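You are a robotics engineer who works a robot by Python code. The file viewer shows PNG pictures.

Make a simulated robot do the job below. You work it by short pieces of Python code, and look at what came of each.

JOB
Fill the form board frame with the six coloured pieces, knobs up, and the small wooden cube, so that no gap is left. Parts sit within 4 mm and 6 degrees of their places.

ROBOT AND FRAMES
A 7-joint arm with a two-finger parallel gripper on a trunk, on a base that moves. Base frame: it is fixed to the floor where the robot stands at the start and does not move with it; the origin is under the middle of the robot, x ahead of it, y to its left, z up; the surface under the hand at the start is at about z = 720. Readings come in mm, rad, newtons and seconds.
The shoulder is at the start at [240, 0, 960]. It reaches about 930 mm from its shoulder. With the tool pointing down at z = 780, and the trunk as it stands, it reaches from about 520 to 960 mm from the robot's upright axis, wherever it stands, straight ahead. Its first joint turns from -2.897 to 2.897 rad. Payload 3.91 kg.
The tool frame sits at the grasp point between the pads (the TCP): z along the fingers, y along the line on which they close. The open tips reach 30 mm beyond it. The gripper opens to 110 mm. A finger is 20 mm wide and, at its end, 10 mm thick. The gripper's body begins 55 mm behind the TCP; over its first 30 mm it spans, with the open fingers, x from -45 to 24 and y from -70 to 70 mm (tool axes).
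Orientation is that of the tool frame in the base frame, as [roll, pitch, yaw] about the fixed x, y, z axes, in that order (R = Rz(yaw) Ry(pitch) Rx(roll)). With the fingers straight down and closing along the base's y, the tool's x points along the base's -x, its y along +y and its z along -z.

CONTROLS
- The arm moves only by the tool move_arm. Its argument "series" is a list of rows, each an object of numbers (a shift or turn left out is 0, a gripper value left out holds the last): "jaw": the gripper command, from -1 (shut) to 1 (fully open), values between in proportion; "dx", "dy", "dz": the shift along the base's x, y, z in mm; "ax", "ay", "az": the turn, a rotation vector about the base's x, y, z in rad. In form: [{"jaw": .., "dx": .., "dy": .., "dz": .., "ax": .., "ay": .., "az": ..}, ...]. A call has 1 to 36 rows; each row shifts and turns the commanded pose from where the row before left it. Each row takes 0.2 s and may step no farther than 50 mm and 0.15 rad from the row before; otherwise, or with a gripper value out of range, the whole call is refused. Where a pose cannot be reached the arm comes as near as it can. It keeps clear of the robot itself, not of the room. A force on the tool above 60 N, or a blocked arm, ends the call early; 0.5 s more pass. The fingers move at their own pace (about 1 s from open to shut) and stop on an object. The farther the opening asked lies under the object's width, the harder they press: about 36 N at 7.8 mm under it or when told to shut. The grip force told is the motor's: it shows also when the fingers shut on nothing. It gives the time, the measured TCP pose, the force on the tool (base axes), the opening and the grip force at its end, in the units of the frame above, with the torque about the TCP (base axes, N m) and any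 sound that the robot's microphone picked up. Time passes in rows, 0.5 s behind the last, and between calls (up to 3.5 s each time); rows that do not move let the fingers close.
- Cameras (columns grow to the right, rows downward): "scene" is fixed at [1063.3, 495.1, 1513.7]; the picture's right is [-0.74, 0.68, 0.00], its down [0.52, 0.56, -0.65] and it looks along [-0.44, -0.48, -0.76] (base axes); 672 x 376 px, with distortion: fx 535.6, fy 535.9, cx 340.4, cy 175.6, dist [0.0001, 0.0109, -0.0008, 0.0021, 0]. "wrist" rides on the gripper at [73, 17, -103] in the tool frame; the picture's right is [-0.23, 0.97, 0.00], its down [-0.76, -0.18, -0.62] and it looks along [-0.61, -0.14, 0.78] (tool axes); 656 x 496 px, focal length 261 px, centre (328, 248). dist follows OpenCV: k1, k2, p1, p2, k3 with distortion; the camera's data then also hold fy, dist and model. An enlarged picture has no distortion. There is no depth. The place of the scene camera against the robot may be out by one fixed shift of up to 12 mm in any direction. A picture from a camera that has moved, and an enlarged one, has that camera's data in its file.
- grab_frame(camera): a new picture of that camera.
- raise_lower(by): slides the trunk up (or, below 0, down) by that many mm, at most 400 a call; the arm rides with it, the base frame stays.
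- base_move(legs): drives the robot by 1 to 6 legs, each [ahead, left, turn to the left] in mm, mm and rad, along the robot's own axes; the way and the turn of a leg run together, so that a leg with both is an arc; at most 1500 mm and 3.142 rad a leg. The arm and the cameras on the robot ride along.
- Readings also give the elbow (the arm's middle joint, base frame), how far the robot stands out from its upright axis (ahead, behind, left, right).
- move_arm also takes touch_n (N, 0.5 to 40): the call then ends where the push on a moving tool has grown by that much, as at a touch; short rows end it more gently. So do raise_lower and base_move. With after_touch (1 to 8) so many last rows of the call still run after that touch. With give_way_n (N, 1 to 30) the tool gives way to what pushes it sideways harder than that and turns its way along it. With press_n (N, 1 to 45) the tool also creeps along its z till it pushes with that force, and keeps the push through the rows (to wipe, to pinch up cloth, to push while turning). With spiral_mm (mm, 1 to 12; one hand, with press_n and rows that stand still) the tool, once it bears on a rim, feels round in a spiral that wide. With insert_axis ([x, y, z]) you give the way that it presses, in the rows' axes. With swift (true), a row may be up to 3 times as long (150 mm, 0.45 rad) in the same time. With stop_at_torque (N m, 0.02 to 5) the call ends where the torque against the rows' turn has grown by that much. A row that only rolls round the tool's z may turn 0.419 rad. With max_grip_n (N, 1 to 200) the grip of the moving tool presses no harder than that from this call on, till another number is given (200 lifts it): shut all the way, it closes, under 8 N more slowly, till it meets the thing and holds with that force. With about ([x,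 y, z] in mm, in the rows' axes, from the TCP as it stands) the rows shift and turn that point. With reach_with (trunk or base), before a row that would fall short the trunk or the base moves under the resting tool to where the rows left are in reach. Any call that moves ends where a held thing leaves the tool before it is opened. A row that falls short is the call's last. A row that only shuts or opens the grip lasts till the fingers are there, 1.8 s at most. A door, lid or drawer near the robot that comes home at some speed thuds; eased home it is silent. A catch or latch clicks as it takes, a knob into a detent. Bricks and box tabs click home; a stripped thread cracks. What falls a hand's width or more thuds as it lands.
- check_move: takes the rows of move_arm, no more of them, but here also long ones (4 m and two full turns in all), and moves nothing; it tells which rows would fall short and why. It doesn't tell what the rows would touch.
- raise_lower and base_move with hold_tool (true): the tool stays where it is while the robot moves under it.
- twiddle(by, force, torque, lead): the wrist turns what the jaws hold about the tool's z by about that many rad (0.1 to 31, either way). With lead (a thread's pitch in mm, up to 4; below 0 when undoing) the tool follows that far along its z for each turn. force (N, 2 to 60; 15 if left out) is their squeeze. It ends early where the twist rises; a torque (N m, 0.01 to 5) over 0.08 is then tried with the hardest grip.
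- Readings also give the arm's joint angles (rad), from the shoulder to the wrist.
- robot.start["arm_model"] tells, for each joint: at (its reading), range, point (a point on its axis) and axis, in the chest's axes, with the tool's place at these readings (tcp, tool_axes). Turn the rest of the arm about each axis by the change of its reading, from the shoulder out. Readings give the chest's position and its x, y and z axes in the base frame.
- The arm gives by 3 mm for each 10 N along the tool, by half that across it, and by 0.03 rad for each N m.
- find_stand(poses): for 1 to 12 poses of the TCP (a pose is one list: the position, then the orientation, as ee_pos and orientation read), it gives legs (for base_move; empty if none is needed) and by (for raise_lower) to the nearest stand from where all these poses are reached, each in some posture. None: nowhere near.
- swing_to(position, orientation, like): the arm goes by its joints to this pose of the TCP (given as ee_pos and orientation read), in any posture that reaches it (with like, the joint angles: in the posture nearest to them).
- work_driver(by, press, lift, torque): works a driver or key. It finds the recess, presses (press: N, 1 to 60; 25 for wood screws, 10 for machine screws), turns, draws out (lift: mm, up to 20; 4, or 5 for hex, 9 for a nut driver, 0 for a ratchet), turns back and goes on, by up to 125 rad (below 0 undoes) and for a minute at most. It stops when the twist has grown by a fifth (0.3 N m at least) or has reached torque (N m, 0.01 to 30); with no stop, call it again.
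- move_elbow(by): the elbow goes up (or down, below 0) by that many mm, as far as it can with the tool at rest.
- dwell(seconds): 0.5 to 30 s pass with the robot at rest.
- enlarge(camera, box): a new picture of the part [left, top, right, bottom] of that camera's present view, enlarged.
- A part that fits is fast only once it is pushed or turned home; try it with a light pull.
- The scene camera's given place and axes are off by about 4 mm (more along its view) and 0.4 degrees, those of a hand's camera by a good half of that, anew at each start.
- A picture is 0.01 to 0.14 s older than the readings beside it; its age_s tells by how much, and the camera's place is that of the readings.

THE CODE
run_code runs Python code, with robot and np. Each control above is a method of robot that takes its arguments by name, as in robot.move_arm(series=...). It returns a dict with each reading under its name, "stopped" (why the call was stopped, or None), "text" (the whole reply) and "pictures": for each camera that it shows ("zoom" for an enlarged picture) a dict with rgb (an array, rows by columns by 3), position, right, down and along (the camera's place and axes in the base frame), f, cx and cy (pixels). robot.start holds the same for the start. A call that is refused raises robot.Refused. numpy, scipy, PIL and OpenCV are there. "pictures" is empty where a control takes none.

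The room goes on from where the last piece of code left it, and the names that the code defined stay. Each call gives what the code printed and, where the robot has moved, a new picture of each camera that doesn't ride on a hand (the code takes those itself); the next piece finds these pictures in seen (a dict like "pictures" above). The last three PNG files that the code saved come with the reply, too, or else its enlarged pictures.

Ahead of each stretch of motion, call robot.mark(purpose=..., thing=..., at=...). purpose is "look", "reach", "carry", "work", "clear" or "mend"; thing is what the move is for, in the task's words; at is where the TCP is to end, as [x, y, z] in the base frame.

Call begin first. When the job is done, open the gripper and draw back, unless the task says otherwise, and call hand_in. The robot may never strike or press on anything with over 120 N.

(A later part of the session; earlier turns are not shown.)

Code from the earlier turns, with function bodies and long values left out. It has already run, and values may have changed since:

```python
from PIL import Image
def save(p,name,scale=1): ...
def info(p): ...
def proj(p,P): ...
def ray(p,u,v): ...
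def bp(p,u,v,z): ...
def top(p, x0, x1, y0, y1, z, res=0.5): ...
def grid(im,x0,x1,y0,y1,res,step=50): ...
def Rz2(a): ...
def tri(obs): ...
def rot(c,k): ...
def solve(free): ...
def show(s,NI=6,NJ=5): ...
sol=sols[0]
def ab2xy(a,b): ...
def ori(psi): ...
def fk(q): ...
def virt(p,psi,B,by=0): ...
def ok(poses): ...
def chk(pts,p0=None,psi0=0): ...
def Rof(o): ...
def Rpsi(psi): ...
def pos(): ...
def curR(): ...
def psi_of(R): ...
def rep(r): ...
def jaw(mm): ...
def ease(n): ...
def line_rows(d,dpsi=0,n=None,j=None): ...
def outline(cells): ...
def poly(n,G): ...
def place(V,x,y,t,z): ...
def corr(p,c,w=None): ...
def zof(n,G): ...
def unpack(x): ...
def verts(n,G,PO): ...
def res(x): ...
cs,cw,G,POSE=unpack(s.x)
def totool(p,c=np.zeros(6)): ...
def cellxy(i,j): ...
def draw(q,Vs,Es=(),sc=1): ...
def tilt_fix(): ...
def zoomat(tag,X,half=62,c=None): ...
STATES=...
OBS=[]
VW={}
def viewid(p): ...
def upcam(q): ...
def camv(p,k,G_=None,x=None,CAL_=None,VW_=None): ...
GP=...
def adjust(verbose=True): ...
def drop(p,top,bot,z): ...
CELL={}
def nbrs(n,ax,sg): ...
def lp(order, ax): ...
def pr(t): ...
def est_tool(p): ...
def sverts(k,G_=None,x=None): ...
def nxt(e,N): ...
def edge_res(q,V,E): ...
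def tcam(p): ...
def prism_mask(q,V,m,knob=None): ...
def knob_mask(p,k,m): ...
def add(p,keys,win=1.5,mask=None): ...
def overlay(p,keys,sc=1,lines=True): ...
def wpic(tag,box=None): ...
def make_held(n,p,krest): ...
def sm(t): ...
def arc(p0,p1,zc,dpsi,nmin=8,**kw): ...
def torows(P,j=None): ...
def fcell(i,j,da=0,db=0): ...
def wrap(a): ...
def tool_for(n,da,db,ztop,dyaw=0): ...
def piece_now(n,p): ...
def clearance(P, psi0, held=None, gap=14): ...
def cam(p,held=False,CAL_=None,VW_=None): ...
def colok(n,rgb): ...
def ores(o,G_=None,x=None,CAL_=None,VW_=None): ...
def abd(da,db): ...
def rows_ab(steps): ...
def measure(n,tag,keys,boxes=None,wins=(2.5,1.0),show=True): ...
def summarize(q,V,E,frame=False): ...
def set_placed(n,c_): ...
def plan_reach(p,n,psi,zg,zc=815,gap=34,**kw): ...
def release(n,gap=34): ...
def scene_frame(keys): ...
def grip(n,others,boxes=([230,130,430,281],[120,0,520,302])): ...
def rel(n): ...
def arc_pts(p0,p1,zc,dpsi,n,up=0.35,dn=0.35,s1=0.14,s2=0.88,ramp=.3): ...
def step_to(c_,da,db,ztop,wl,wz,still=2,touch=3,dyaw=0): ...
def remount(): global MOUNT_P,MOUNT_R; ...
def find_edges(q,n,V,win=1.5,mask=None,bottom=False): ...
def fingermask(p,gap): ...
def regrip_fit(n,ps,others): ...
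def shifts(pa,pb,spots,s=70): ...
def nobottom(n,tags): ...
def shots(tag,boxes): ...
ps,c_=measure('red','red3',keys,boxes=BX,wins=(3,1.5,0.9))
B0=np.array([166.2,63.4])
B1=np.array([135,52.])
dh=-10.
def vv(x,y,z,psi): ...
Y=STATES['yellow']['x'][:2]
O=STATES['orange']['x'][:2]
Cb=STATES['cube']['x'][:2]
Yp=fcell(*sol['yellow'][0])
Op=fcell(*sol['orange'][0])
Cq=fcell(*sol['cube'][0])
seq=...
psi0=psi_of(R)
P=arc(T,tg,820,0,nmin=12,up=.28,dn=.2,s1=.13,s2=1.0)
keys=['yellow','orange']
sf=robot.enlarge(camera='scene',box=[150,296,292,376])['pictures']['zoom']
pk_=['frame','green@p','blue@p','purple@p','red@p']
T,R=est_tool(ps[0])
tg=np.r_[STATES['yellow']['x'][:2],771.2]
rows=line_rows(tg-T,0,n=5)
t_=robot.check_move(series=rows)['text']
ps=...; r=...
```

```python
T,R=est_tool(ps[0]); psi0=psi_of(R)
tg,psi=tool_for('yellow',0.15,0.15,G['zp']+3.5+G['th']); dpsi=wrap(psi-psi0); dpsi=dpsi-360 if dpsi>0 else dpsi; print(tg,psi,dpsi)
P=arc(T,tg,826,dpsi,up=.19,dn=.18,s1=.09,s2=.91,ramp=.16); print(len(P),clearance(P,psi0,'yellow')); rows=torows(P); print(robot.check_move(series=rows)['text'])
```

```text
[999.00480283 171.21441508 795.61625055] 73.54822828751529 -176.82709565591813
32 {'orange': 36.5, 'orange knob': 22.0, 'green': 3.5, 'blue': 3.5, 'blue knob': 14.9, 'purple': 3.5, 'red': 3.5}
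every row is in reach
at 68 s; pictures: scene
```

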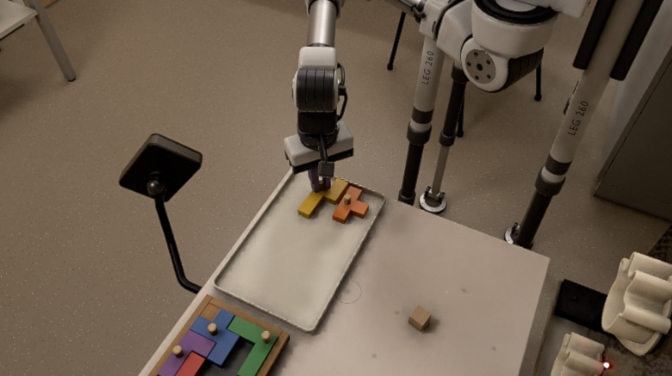

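```python
robot.mark(purpose='carry',thing='yellow piece',at=[float(tg[0]),float(tg[1]),778.])
r=rep(robot.move_arm(series=rows+[dict()]*3))
keys=['frame','yellow@h','green@p','blue@p','purple@p','red@p']
BX=([200,60,460,257],[100,0,500,302],[230,150,400,279],[330,50,560,224],[90,90,320,264])
ps,c_=measure('yellow','hov_yellowp',keys,boxes=BX,wins=(3,1.5,0.9))
print([rel(n) for n in('green','blue','purple','red')]); Image.fromarray(overlay(ps[1],keys,2)).save('b.png')
def gaps(n,c_,others):
    # least room to each side (mm) between the held piece and its neighbours / the walls
    f=STATES['frame']['x']; o,k=sol[n]; p=G['pitch']; ins=G['cinset'] if n=='cube' else G['inset']; out={}
    def off(m,pt,me=False):
        d=np.array([c_['da'],c_['db'],c_['dyaw']]) if me else rel(m); r_=pt-np.array(sol[m][0])*p
        return d[:2]+np.radians(d[2])*np.array([-r_[1],r_[0]])
    for (i,j),m in CELL.items():
        if m!=n: continue
        for ax in(0,1):
            for sg in(-1,1):
                c2=(i+sg*(ax==0),j+sg*(ax==1)); m2=CELL.get(c2,'wall')
                if m2==n or (m2!='wall' and m2 not in others): continue
                for t in(-.5,.5):
                    pt=np.array([i,j],float); pt[ax]+=sg*.5; pt[1-ax]+=t; pt*=p
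                    g=ins+(-G['finset'] if m2=='wall' else G['inset']+sg*off(m2,pt)[ax])-sg*off(n,pt,True)[ax]
                    key=('-' if sg<0 else '+')+'ab'[ax]+' '+m2; out[key]=min(out.get(key,9),round(float(g),2))
    return dict(sorted(out.items(),key=lambda t:t[0][1]+t[0][0]))
print(gaps('yellow',c_,['green','blue','purple','red']))
```

```text
t 74.6 pos [999.0, 172.4, 796.2] psi 73.66 tilt [-0.57 -0.11] F [0.2, 0.3, -0.2] T [0.06, 0.0, 0.0] gap 11.3 grip 36.5 elbow [689.2, -7.6, 1046.8] q [0.792, 1.841, -1.88, 1.175, -1.208, 1.405, 2.475] stopped None
   ['mean force: [0.21, 0.11, -0.33]', "joints allow a turn about the tool's z of: [0.524, -5.411]"]
{'da': -0.36, 'db': -1.3, 'ztop': 763.41, 'dyaw': -0.05, 'tilt': [-0.47, -0.09], 'T': [999.15, 170.3, 795.95], 'X': [999.85, 169.58, 763.41]} held [-9.0000e-02 -6.6000e-01  1.2752e+02 -3.2550e+01  1.6000e-01 -2.8000e-01]
view [-0.29  0.79 -0.09 -0.15  0.03  0.01] cw [-0.19  1.51  1.47 -0.05 -0.12 -0.  ] frame [955.81  71.53  21.17] {'pitch': 25.61, 'inset': 0.35, 'cinset': 0.4, 'finset': -0.36, 'zt': 738.09, 'zf': 739.84, 'zc': 744.53, 'zp': 745.21, 'fb': -0.28, 'ffb': 0.16, 'th': 14.47, 'cth': 25.2}
[array([-0.04,  0.65, -0.1 ]), array([-0.55, -0.39,  0.07]), array([-0.85, -0.56,  0.45]), array([ 0.32, -0.52, -0.08])]
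{'+a red': 1.44, '-a green': 0.42, '-a blue': 0.87, '+b green': 2.53, '-b blue': -0.24, '-b red': -0.15}
at 75 s; pictures: scene, a.png, b.png
```

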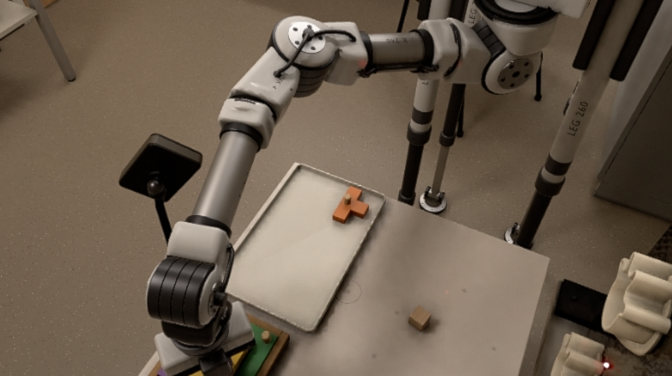

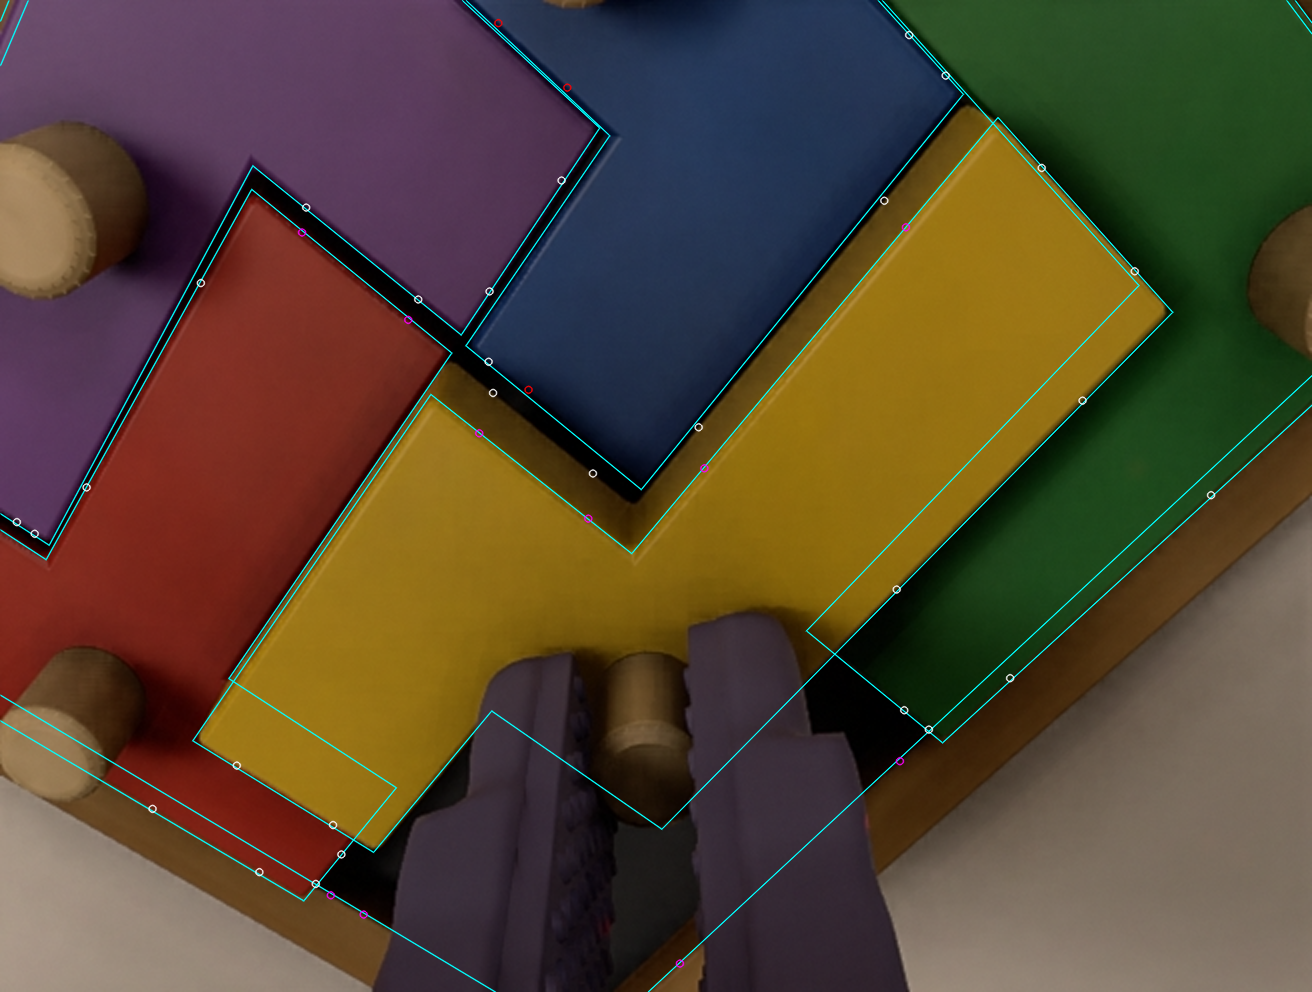

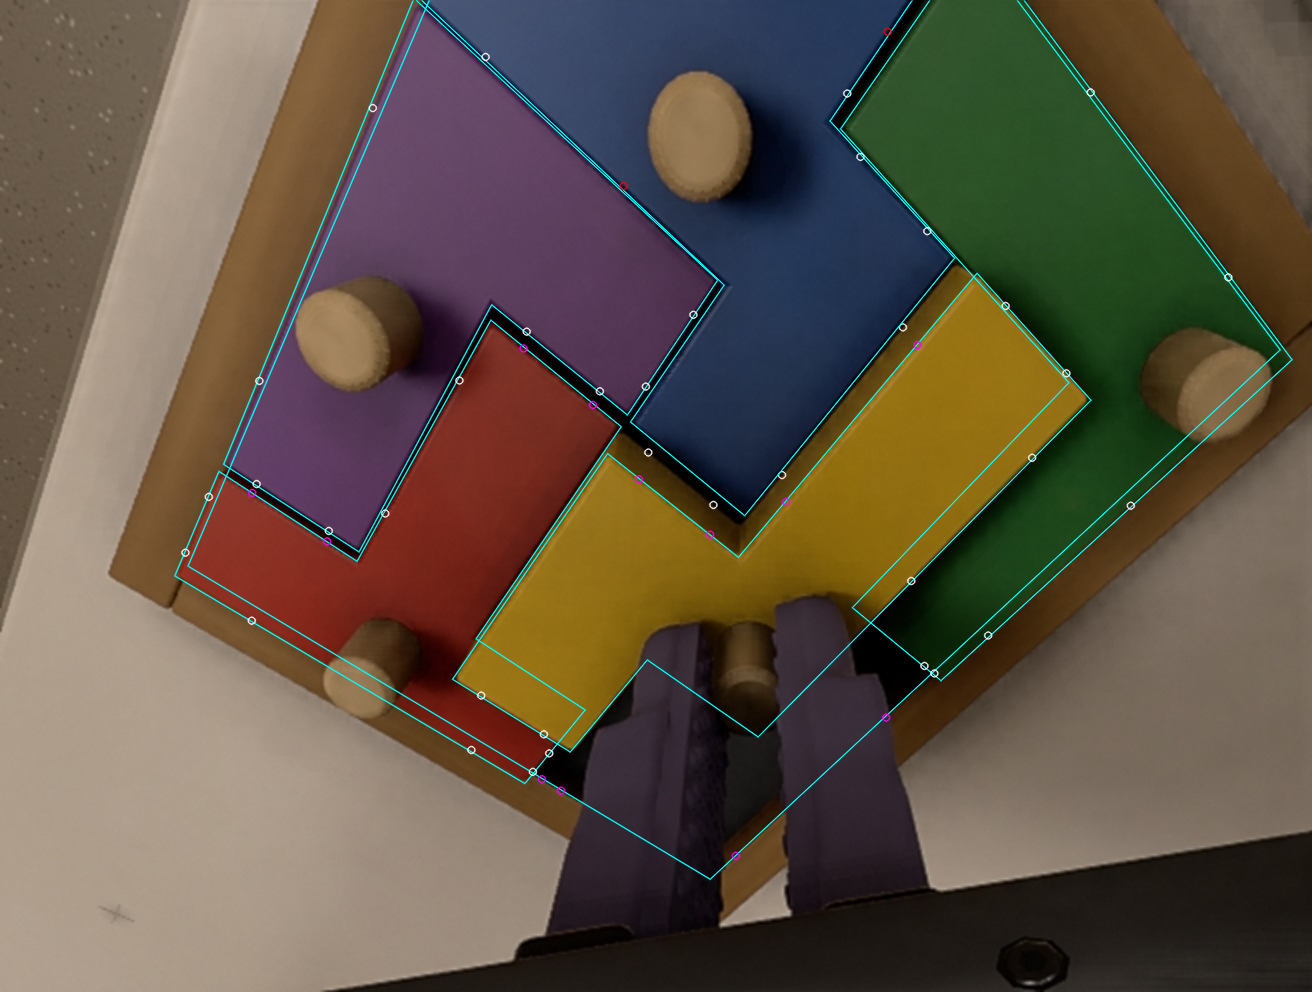

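```python
r=step_to(c_,0.15,0.2,G['zp']+1.3+14.1,[.55,.45,0],[.2,.4,.4])
ps,c_=measure('yellow','hov_yellow2',keys,boxes=BX,wins=(2,0.9)); print(gaps('yellow',c_,['green','blue','purple','red']))
```

```text
step [ 0.51  1.5  -2.8   0.  ]
t 75.8 pos [999.2, 171.6, 793.5] psi 73.66 tilt [-0.57 -0.11] F [-0.7, -0.1, 0.5] T [0.0, -0.01, 0.01] gap 11.3 grip 36.1 elbow [692.0, -6.6, 1049.6] q [0.791, 1.838, -1.883, 1.176, -1.21, 1.401, 2.478] stopped None
   ['mean force: [-0.01, -0.27, -0.65]', "joints allow a turn about the tool's z of: [0.524, -5.411]"]
{'da': -0.1, 'db': 0.37, 'ztop': 760.41, 'dyaw': 0.06, 'tilt': [-0.44, -0.03], 'T': [998.82, 171.94, 792.88], 'X': [999.51, 171.24, 760.41]} held [-1.0000e-01 -6.6000e-01  1.2756e+02 -3.2480e+01  2.0000e-01 -2.4000e-01]
view [-0.38 -0.03  0.09 -0.11  0.14 -0.02] cw [-0.15  1.5   1.47 -0.04 -0.12 -0.  ] frame [955.83  71.54  21.16] {'pitch': 25.61, 'inset': 0.37, 'cinset': 0.4, 'finset': -0.37, 'zt': 738.13, 'zf': 739.85, 'zc': 744.52, 'zp': 745.23, 'fb': -0.23, 'ffb': 0.14, 'th': 14.63, 'cth': 25.21}
{'+a red': 1.15, '-a green': 0.69, '-a blue': 1.25, '+b green': 0.91, '-b blue': 1.45, '-b red': 1.53}
at 76 s; pictures: scene, a.png
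```

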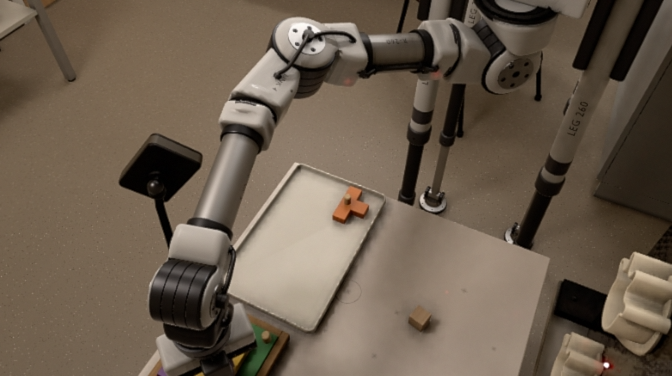

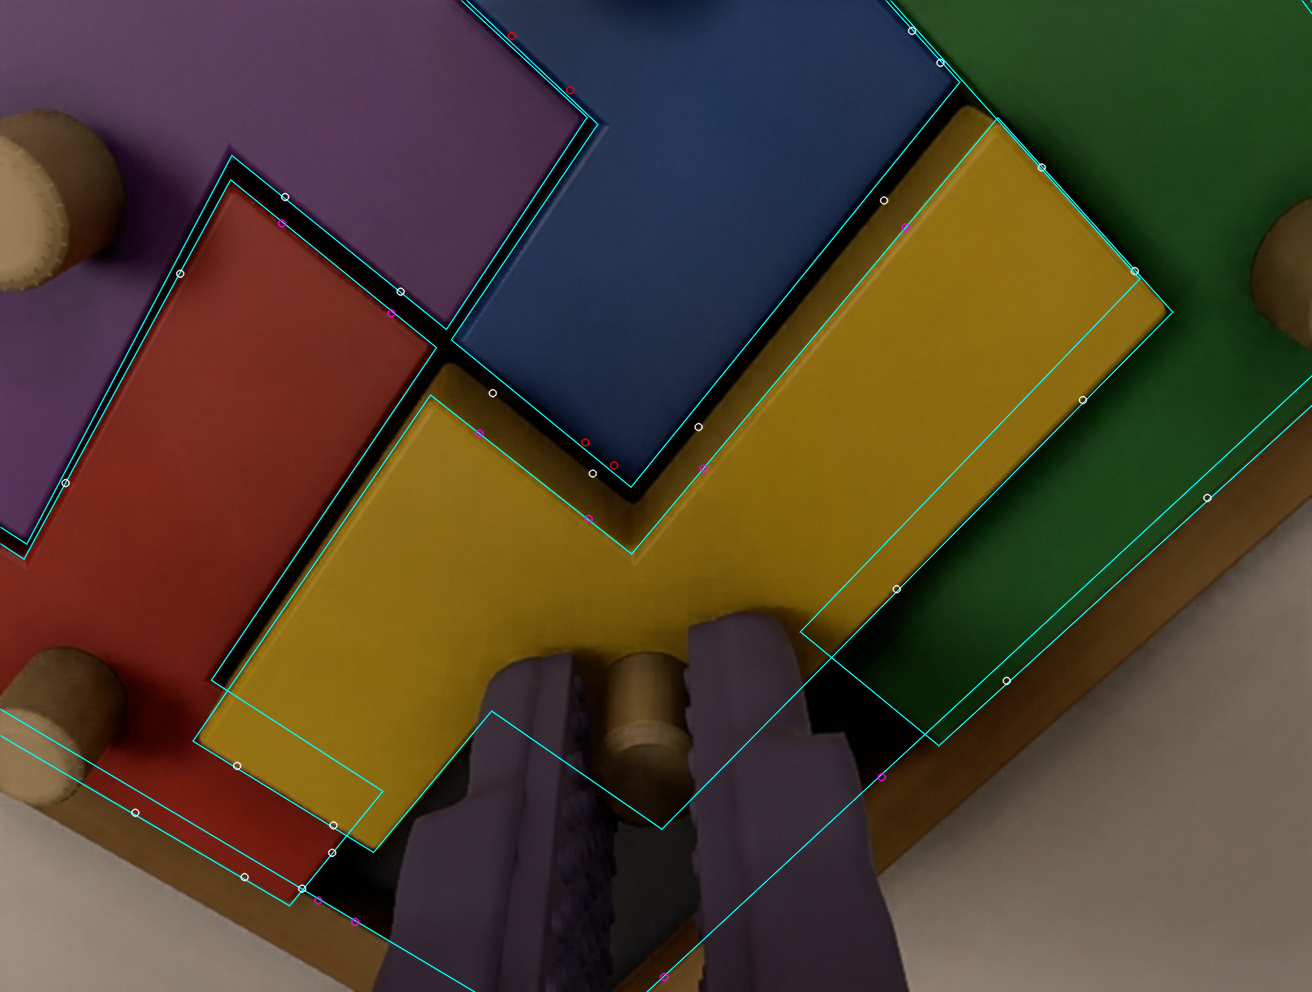

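```python
Zd=G['zp']+0.6-c_['ztop']
steps=[(0.1,0,0.08*Zd),(0.05,0,.14*Zd),(0,0,.22*Zd),(0,0,.24*Zd),(-0.1,-0.2,.2*Zd),(-0.4,-0.6,.12*Zd),(-0.4,-0.5,0),(-0.2,-0.3,0)]
r=rep(robot.move_arm(series=rows_ab(steps)+[dict()]*2,touch_n=4))
ps,c_=measure('yellow','yellow3',keys,boxes=BX,wins=(2.5,0.9)); print(gaps('yellow',c_,['green','blue','purple','red']))
```

```text
t 78.0 pos [997.9, 170.0, 779.6] psi 73.60 tilt [-0.51 -0.3 ] F [1.4, 1.5, 0.6] T [0.03, -0.06, -0.03] gap 11.3 grip 36.0 elbow [688.9, -8.6, 1043.4] q [0.796, 1.82, -1.894, 1.185, -1.222, 1.379, 2.482] stopped None
   ['mean force: [1.76, 1.3, 0.57]', "joints allow a turn about the tool's z of: [0.524, -5.411]"]
{'da': -0.98, 'db': -1.2, 'ztop': 746.57, 'dyaw': -0.2, 'tilt': [-0.32, -0.26], 'T': [998.5, 170.08, 778.98], 'X': [999.3, 169.45, 746.57]} held [-1.1000e-01 -6.6000e-01  1.2754e+02 -3.2410e+01  1.7000e-01 -2.5000e-01]
view [-0.45  0.52 -1.23 -0.15  0.02 -0.  ] cw [-0.06  1.46  1.49 -0.04 -0.14 -0.01] frame [955.85  71.54  21.16] {'pitch': 25.61, 'inset': 0.39, 'cinset': 0.41, 'finset': -0.4, 'zt': 738.21, 'zf': 739.95, 'zc': 744.54, 'zp': 745.29, 'fb': -0.16, 'ffb': 0.08, 'th': 14.77, 'cth': 25.23}
{'+a red': 2.2, '-a green': -0.11, '-a blue': 0.27, '+b green': 2.38, '-b blue': 0.02, '-b red': -0.04}
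at 78 s; pictures: scene, a.png
```

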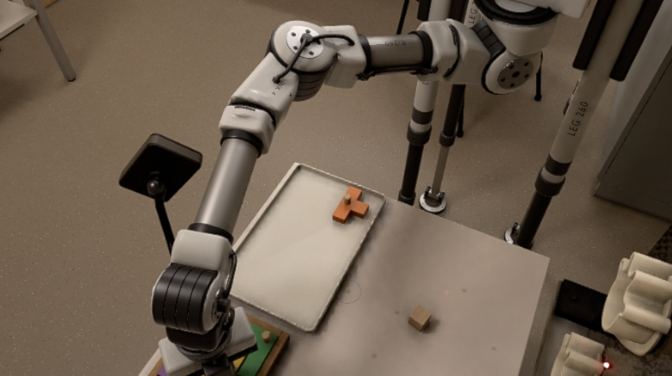

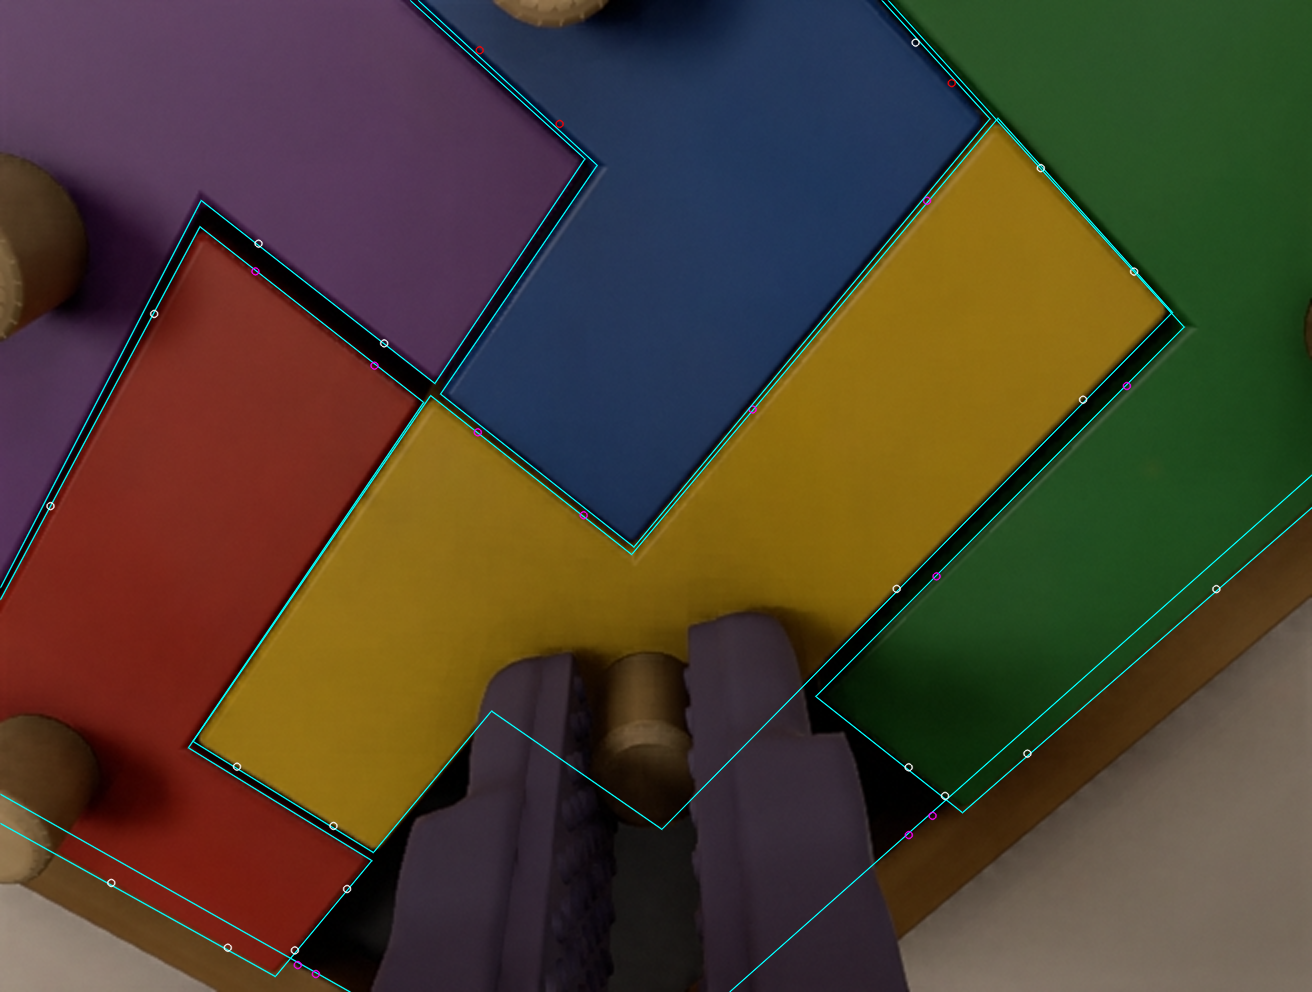

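```python
set_placed('yellow',c_); GP['th']=(14.1,0.05)
rows,tg=plan_reach(ps[0],'orange',-262,771.5+1.2,psi0=-286,nmin=15,zc=816)
```

```text
20 {'yellow': 3.7, 'green': 3.7, 'yellow knob': 12.4, 'blue': 34.9, 'green knob': 20.6, 'orange': 4.5, 'orange knob': 27.0}
every row is in reach
at 78 s; pictures: scene
```

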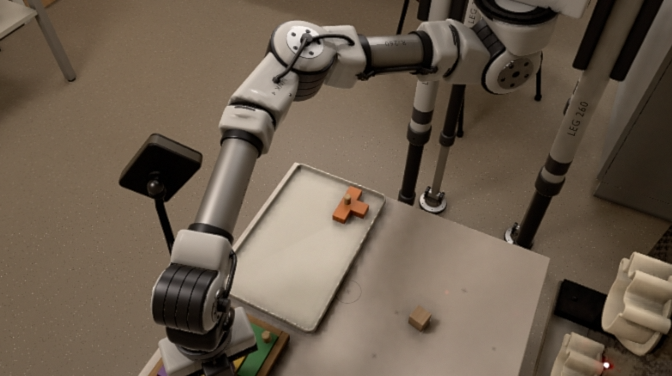

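```python
r=rep(robot.move_arm(series=rows_ab([(0.1,0.1,-0.7),(0,0,-0.5)])))
tg[2]-=1.2
robot.mark(purpose='reach',thing='orange piece',at=[float(v) for v in tg])
r=rep(robot.move_arm(series=[dict(jaw=jaw(34))]+rows))
keys=['orange']
ps,_=measure(None,'at_orange',keys,boxes=([210,110,450,291],),wins=(3.5,1.0))
T,R=est_tool(ps[0]); print('tool',T.round(2),'target',tg.round(2),'orange',STATES['orange']['x'].round(2))
sf=robot.enlarge(camera='scene',box=[150,296,292,376])['pictures']['zoom']; pk_=['frame','green@p','blue@p','purple@p','red@p','yellow@p']
for win in(2,1): add(sf,pk_,win)
adjust(False); print([rel(n) for n in('green','blue','purple','red','yellow')]); Image.fromarray(overlay(sf,pk_,2,False)).save('b.png')
```

```text
t 78.6 pos [999.2, 171.8, 778.4] psi 73.54 tilt [-0.39 -0.1 ] F [1.5, 1.6, 0.5] T [0.05, 0.06, -0.05] gap 11.3 grip 35.8 elbow [689.2, -9.1, 1038.6] q [0.794, 1.819, -1.895, 1.182, -1.222, 1.381, 2.482] stopped None
   ["joints allow a turn about the tool's z of: [0.524, -5.411]"]
t 83.4 pos [646.2, 56.4, 770.9] psi 98.12 tilt [-0.2  -0.24] F [-0.3, 0.8, 0.5] T [0.0, 0.01, -0.01] gap 34.2 grip 0.0 elbow [426.4, -214.2, 1064.1] q [1.799, 1.857, -1.627, 2.505, -1.445, 1.309, 2.421] stopped None
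   ["joints allow a turn about the tool's z of: [0.524, -5.411]"]
view [ 0.52 -0.19 -0.2  -0.03 -0.04 -0.02] cw [-0.1   1.51  1.49 -0.03 -0.14 -0.  ] frame [955.84  71.56  21.15] {'pitch': 25.6, 'inset': 0.36, 'cinset': 0.4, 'finset': -0.41, 'zt': 738.19, 'zf': 739.93, 'zc': 744.58, 'zp': 745.24, 'fb': -0.22, 'ffb': 0.1, 'th': 14.27, 'cth': 25.2}
tool [647.36  55.12 770.72] target [647.75  55.88 771.5 ] orange [647.72  55.89  21.1 ]
[array([-0.13,  0.63, -0.06]), array([-0.6 , -0.45,  0.04]), array([-0.83, -0.55,  0.41]), array([ 0.35, -0.56, -0.05]), array([-1.14, -1.28,  0.02])]
at 83 s; pictures: scene, a.png, b.png
```

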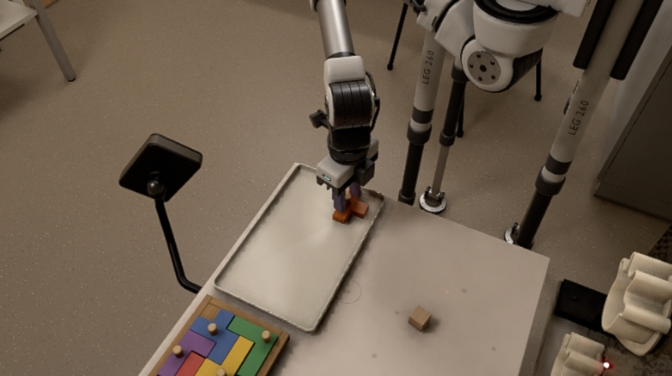

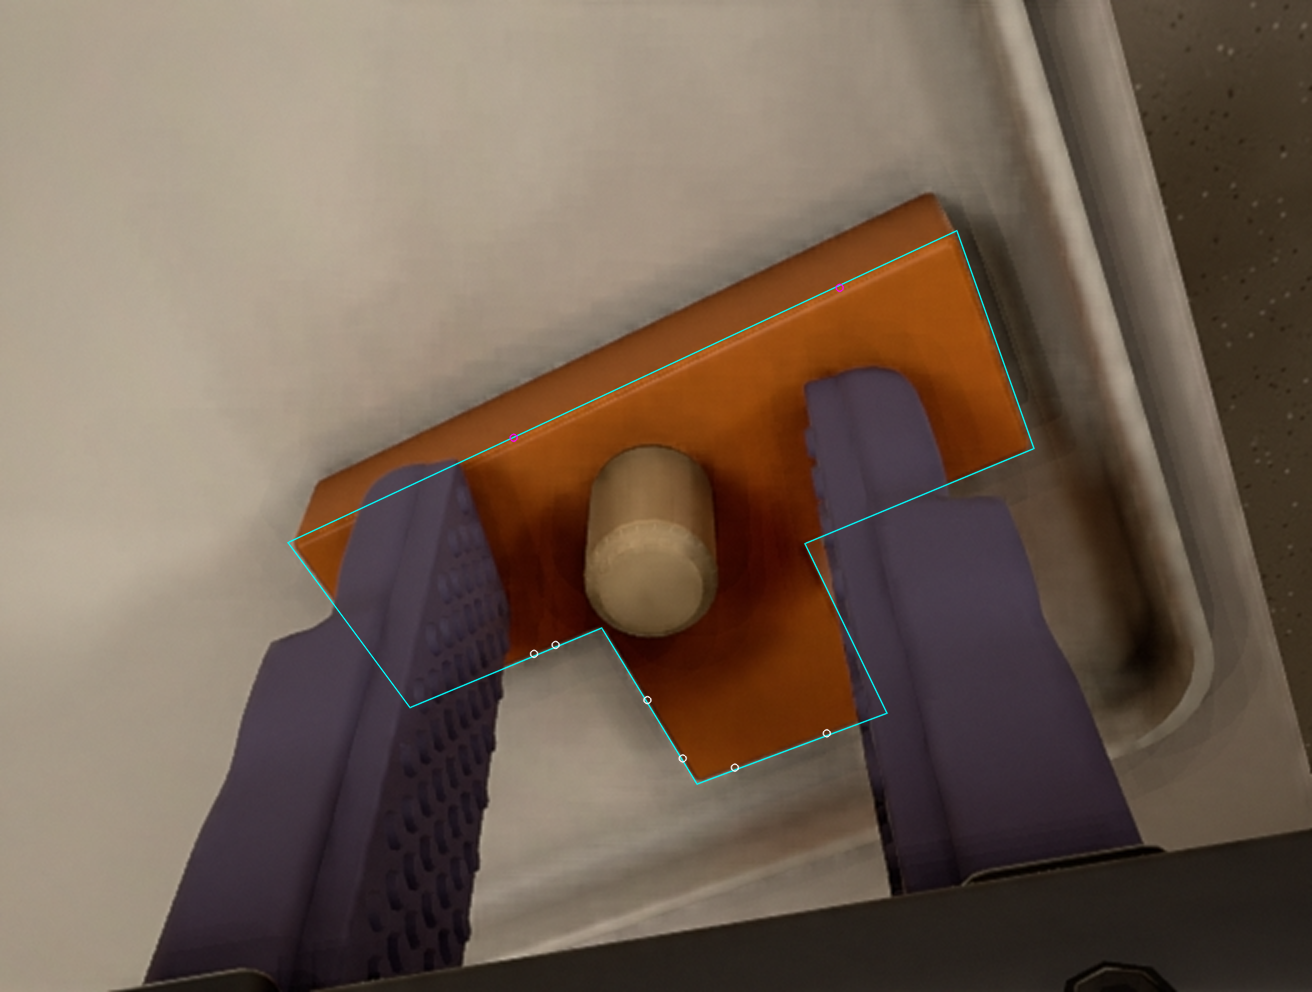

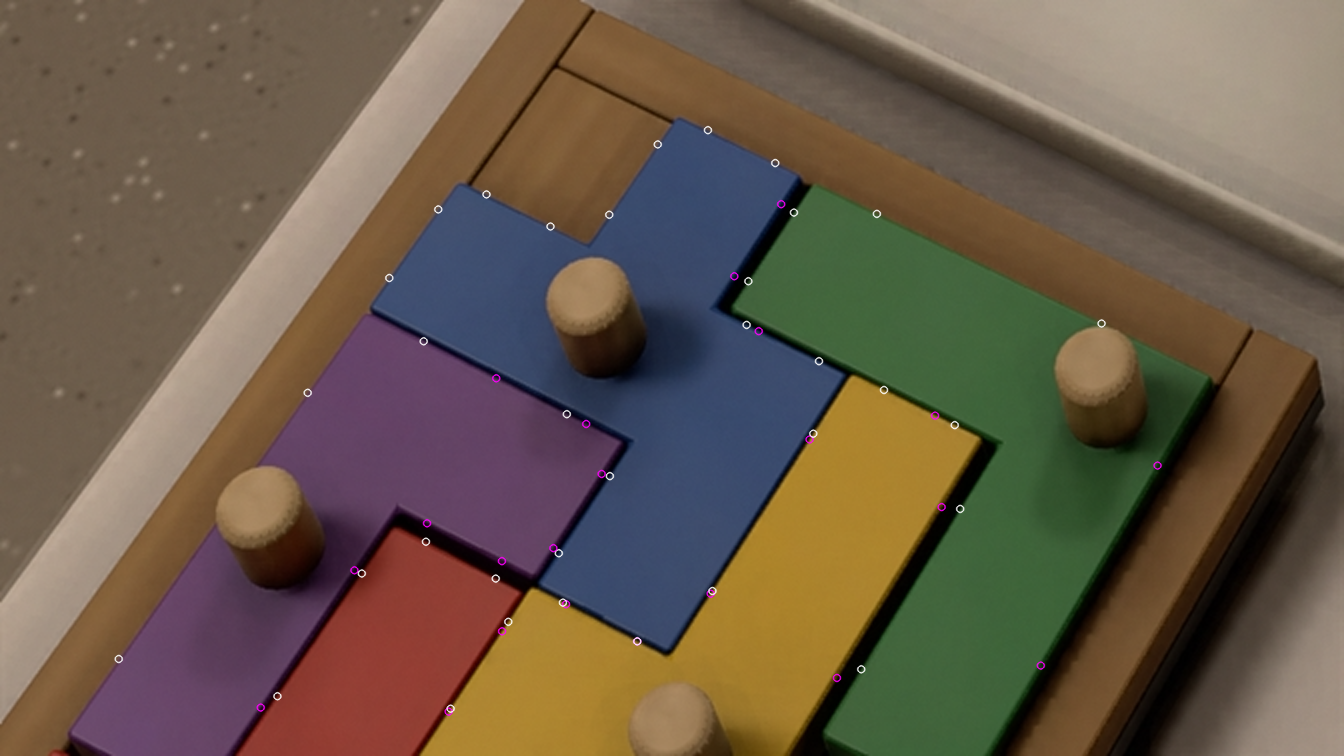

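```python
def refresh(ns,keep):
    for n in ns:
        k=n+'@p'; old=k+str(len(STATES)); STATES[old]={**STATES[k],'x':STATES[k]['x'].copy()}
        for o in OBS:
            if o['k']==k and not keep(o['p']): o['k']=old
        STATES[k]['prior']=(STATES[k]['x'].copy(),np.array([.6,.6,.4]))
refresh(['green','blue','purple','red'],lambda p: p is sf or p.get('tag')=='yellow3')
r=rep(robot.move_arm(series=[dict(jaw=-1),dict()]))
n='orange'; STATES[n+'@g']=dict(name=n,held=False,x=STATES[n]['x'].copy(),z='zt')
ps=shots('grip_orange',([210,110,450,291],[250,140,410,261]))
VW[viewid(ps[0])]=VW.get(viewid(ps[0]),np.zeros(6)); STATES[n+'@g']['x']=STATES[n]['x'].copy()
for win in(2.0,):
    for p in ps: add(p,[n+'@g'],win)
    adjust(False)
regrip_fit('orange',ps,[]); print([rel(n) for n in('green','blue','purple','red','yellow')])
T,R=est_tool(ps[0]); psi0=psi_of(R)
tg,psi=tool_for('orange',0.0,-0.4,G['zp']+3.5+G['th']); dpsi=wrap(psi-psi0); dpsi=dpsi+360 if dpsi<0 else dpsi; print(tg,psi,dpsi)
P=arc(T,tg,826,dpsi,up=.19,dn=.18,s1=.08,s2=.9,ramp=.16); print(len(P),clearance(P,psi0,'orange')); rows=torows(P); print(robot.check_move(series=rows)['text'])
```

```text
t 84.4 pos [646.3, 56.4, 770.8] psi 98.12 tilt [-0.2  -0.24] F [0.2, 0.1, -0.8] T [-0.03, -0.01, 0.01] gap 11.2 grip 36.3 elbow [426.4, -214.2, 1064.1] q [1.799, 1.857, -1.627, 2.505, -1.447, 1.309, 2.421] stopped None
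   ['mean force: [-0.3, 0.71, 0.12]', "joints allow a turn about the tool's z of: [0.524, -5.411]"]
[647.72  55.89  21.11] [647.19  56.56  20.97] [0.68 0.66 0.15]
held [  1.22  -0.47 -77.02 -32.88   0.17  -0.21] tool [646.78  55.39 771.04] 97.99
[array([-0.4 ,  0.61, -0.02]), array([-0.66, -0.76, -0.18]), array([-0.89, -0.5 ,  0.25]), array([ 0.33, -0.63, -0.  ]), array([-1.12, -1.3 ,  0.02])]
[1014.83285576  204.96545393  795.89682358] 278.17552088709806 180.1862364790643
32 {'green': 3.5, 'green knob': 14.6, 'yellow': 3.5, 'blue': 33.6, 'yellow knob': 11.9, 'red': 3.5}
every row is in reach
at 84 s; pictures: scene, a.png
```

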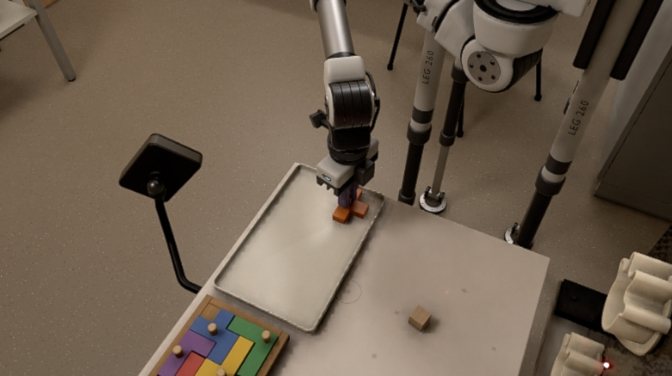

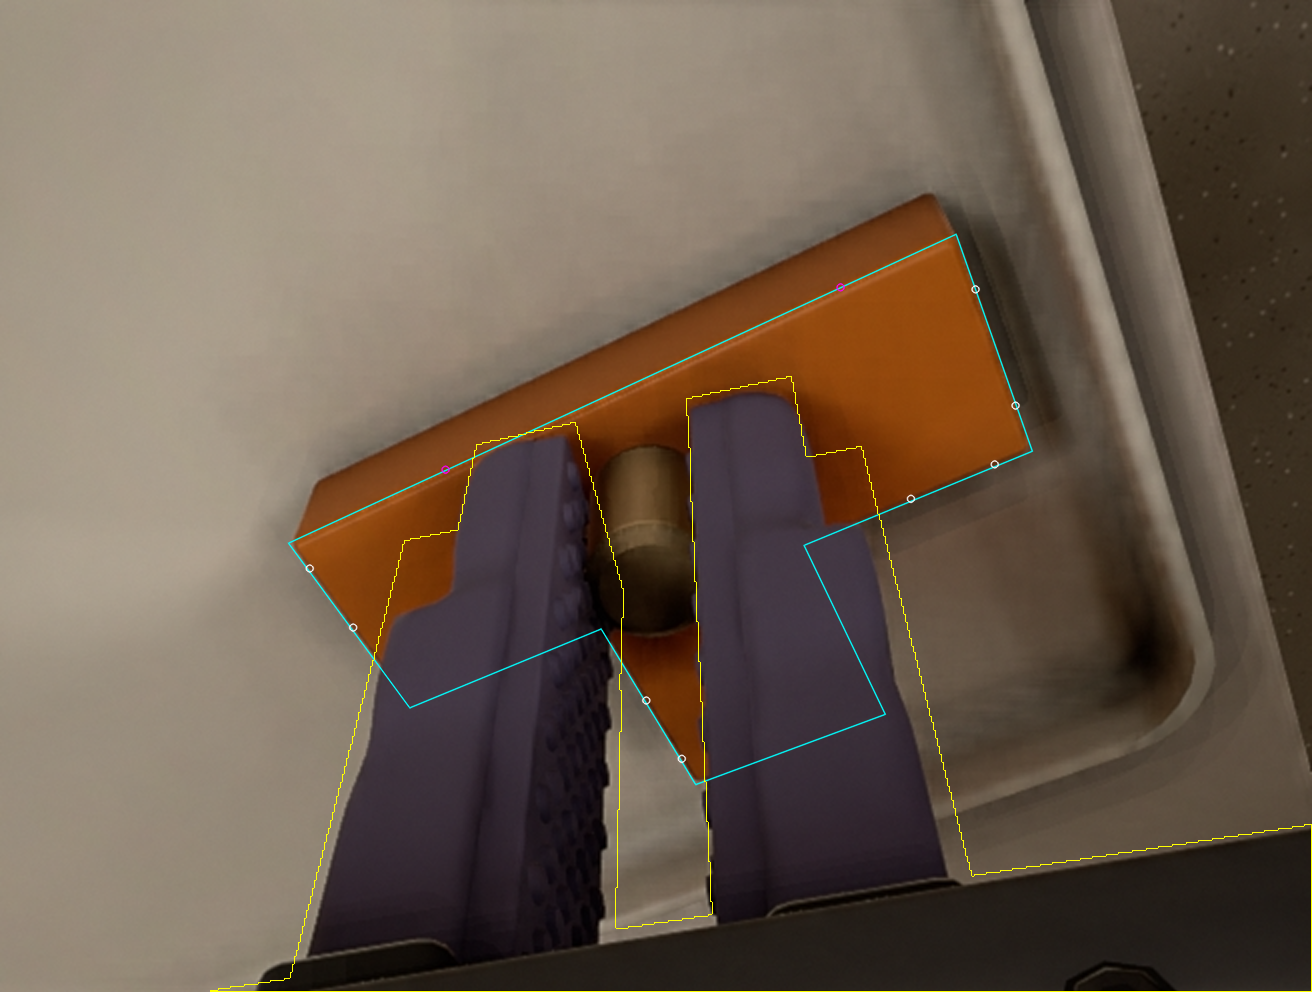

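```python
robot.mark(purpose='carry',thing='orange piece',at=[float(tg[0]),float(tg[1]),778.])
r=rep(robot.move_arm(series=rows+[dict()]*3))
keys=['frame','orange@h','green@p','blue@p','purple@p','red@p','yellow@p']
BX=([210,110,450,291],[100,20,500,322],[250,140,410,261],[330,100,560,274],[90,110,320,284])
ps,c_=measure('orange','hov_orange',keys,boxes=BX,wins=(3,1.5,0.9))
print([rel(n) for n in('green','blue','purple','red','yellow')]); Image.fromarray(overlay(ps[1],keys,2)).save('b.png')
OTH=['green','blue','purple','red','yellow']; print(gaps('orange',c_,OTH))
```

```text
t 91.3 pos [1015.6, 205.9, 794.8] psi -81.85 tilt [ 0.3  -0.11] F [-0.2, -0.6, -0.4] T [0.03, 0.02, 0.01] gap 11.2 grip 36.3 elbow [707.6, 16.4, 992.0] q [0.717, 1.641, -1.585, 1.054, -1.499, 1.59, -1.066] stopped None
   ['mean force: [0.44, 0.29, -0.16]', "joints allow a turn about the tool's z of: [4.014, -1.92]"]
{'da': 0.79, 'db': 0.28, 'ztop': 763.36, 'dyaw': 0.15, 'tilt': [0.85, -0.48], 'T': [1015.59, 205.59, 796.03], 'X': [1015.04, 204.54, 763.36]} held [  1.16  -0.72 -76.89 -32.66   0.56   0.43]
view [-0.39  1.    0.36  0.03 -0.02 -0.06] cw [-0.17  1.5   1.47 -0.02 -0.13  0.01] frame [955.84  71.53  21.15] {'pitch': 25.6, 'inset': 0.35, 'cinset': 0.39, 'finset': -0.4, 'zt': 738.14, 'zf': 739.93, 'zc': 744.57, 'zp': 745.22, 'fb': -0.22, 'ffb': 0.1, 'th': 14.31, 'cth': 25.19}
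[array([-0.39,  0.62, -0.04]), array([-0.63, -0.75, -0.21]), array([-0.88, -0.5 ,  0.24]), array([ 0.34, -0.65, -0.03]), array([-1.13, -1.28,  0.05])]
{'+a wall': -0.08, '-a green': 1.84, '-a yellow': 2.66, '+b wall': 0.36, '-b yellow': 2.17}
at 91 s; pictures: scene, a.png, b.png
```

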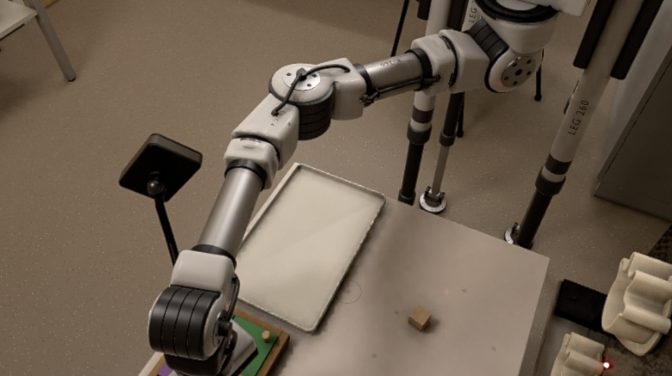

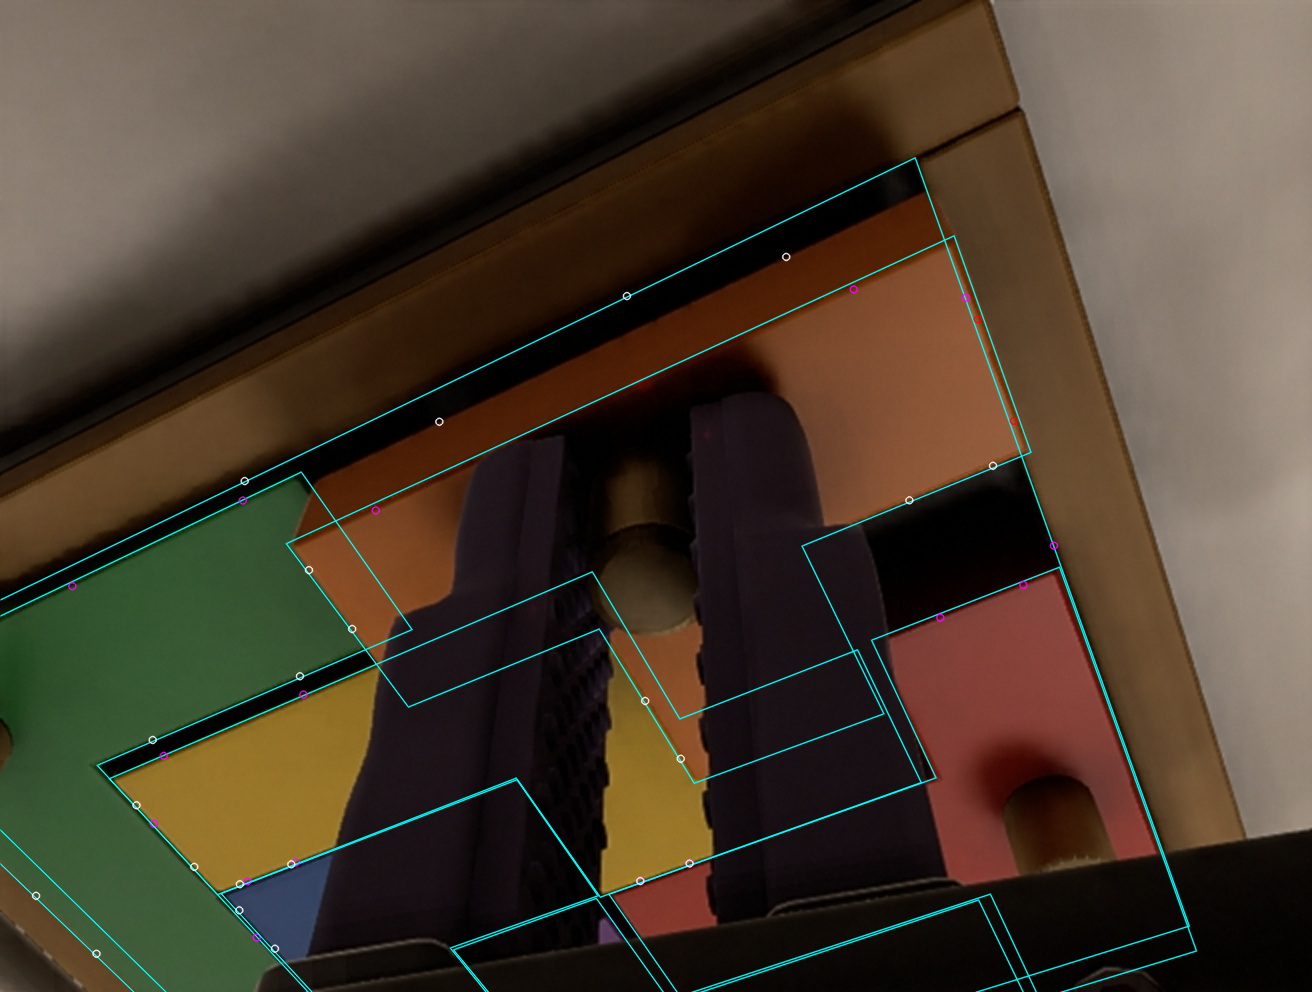

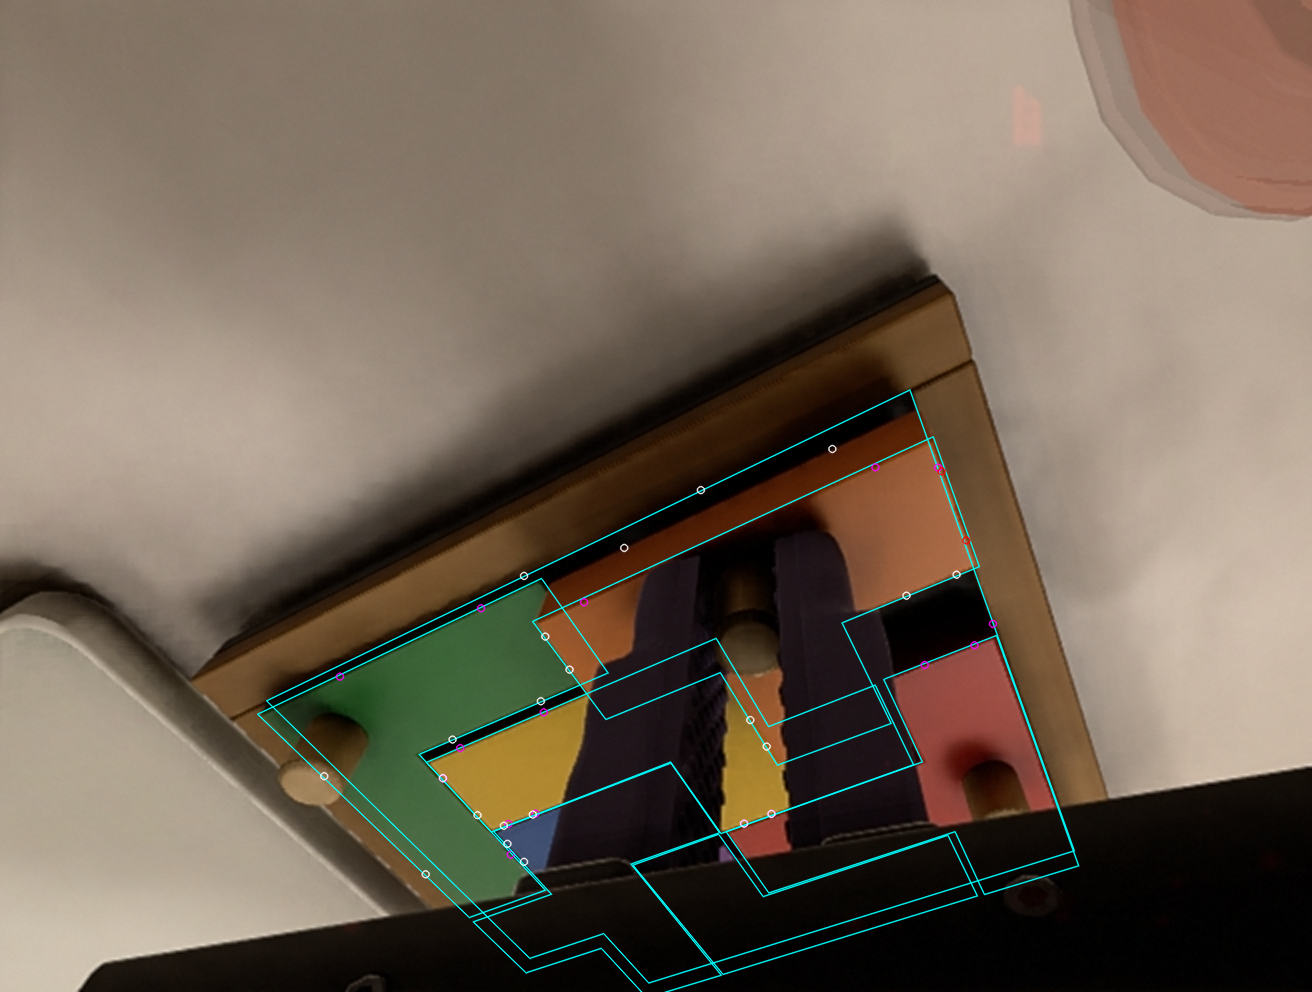

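```python
wf=wpic('full_orange'); save(wf,'a.png',2)
zz=wpic('pink',[400,0,656,194]); save(zz,'b.png',1.5)
for o in OBS:
    if o['k']=='orange@h': print(o['S'][:,0].astype(int),ores(o).round(2))
q=cam(wf); print([bp(q,u,v,720).round() for u,v in[(430,20),(450,72),(490,86)]])
```

```text
[0 0 1 1 3 3 6 6 7 7 8 8] [-0.43 -0.51 -0.03  0.04 -0.01 -0.    0.08  0.04 -0.49 -0.49  0.07  0.01]
[0 0 1 1 3 3 6 6 7 7 8 8] [-0.37 -0.47  0.01  0.08  0.03  0.02  0.13  0.05 -0.52 -0.54  0.14  0.08]
[0 0 1 1 3 3 6 6 7 7 8 8] [-0.49 -0.51 -0.05  0.02 -0.06 -0.05  0.05  0.02  0.06  0.02  0.06  0.  ]
[0 0 3 3 6 6 7 7 8 8] [-0.43 -0.43 -0.02 -0.03  0.06  0.02  0.07  0.    0.1   0.08]
[0 0 1 1 8 8] [-0.51 -0.49 -0.04  0.03  0.04  0.02]
[array([1074.,  281.,  720.]), array([1089.,  258.,  720.]), array([1114.,  249.,  720.])]
at 91 s; pictures: a.png, b.png
```

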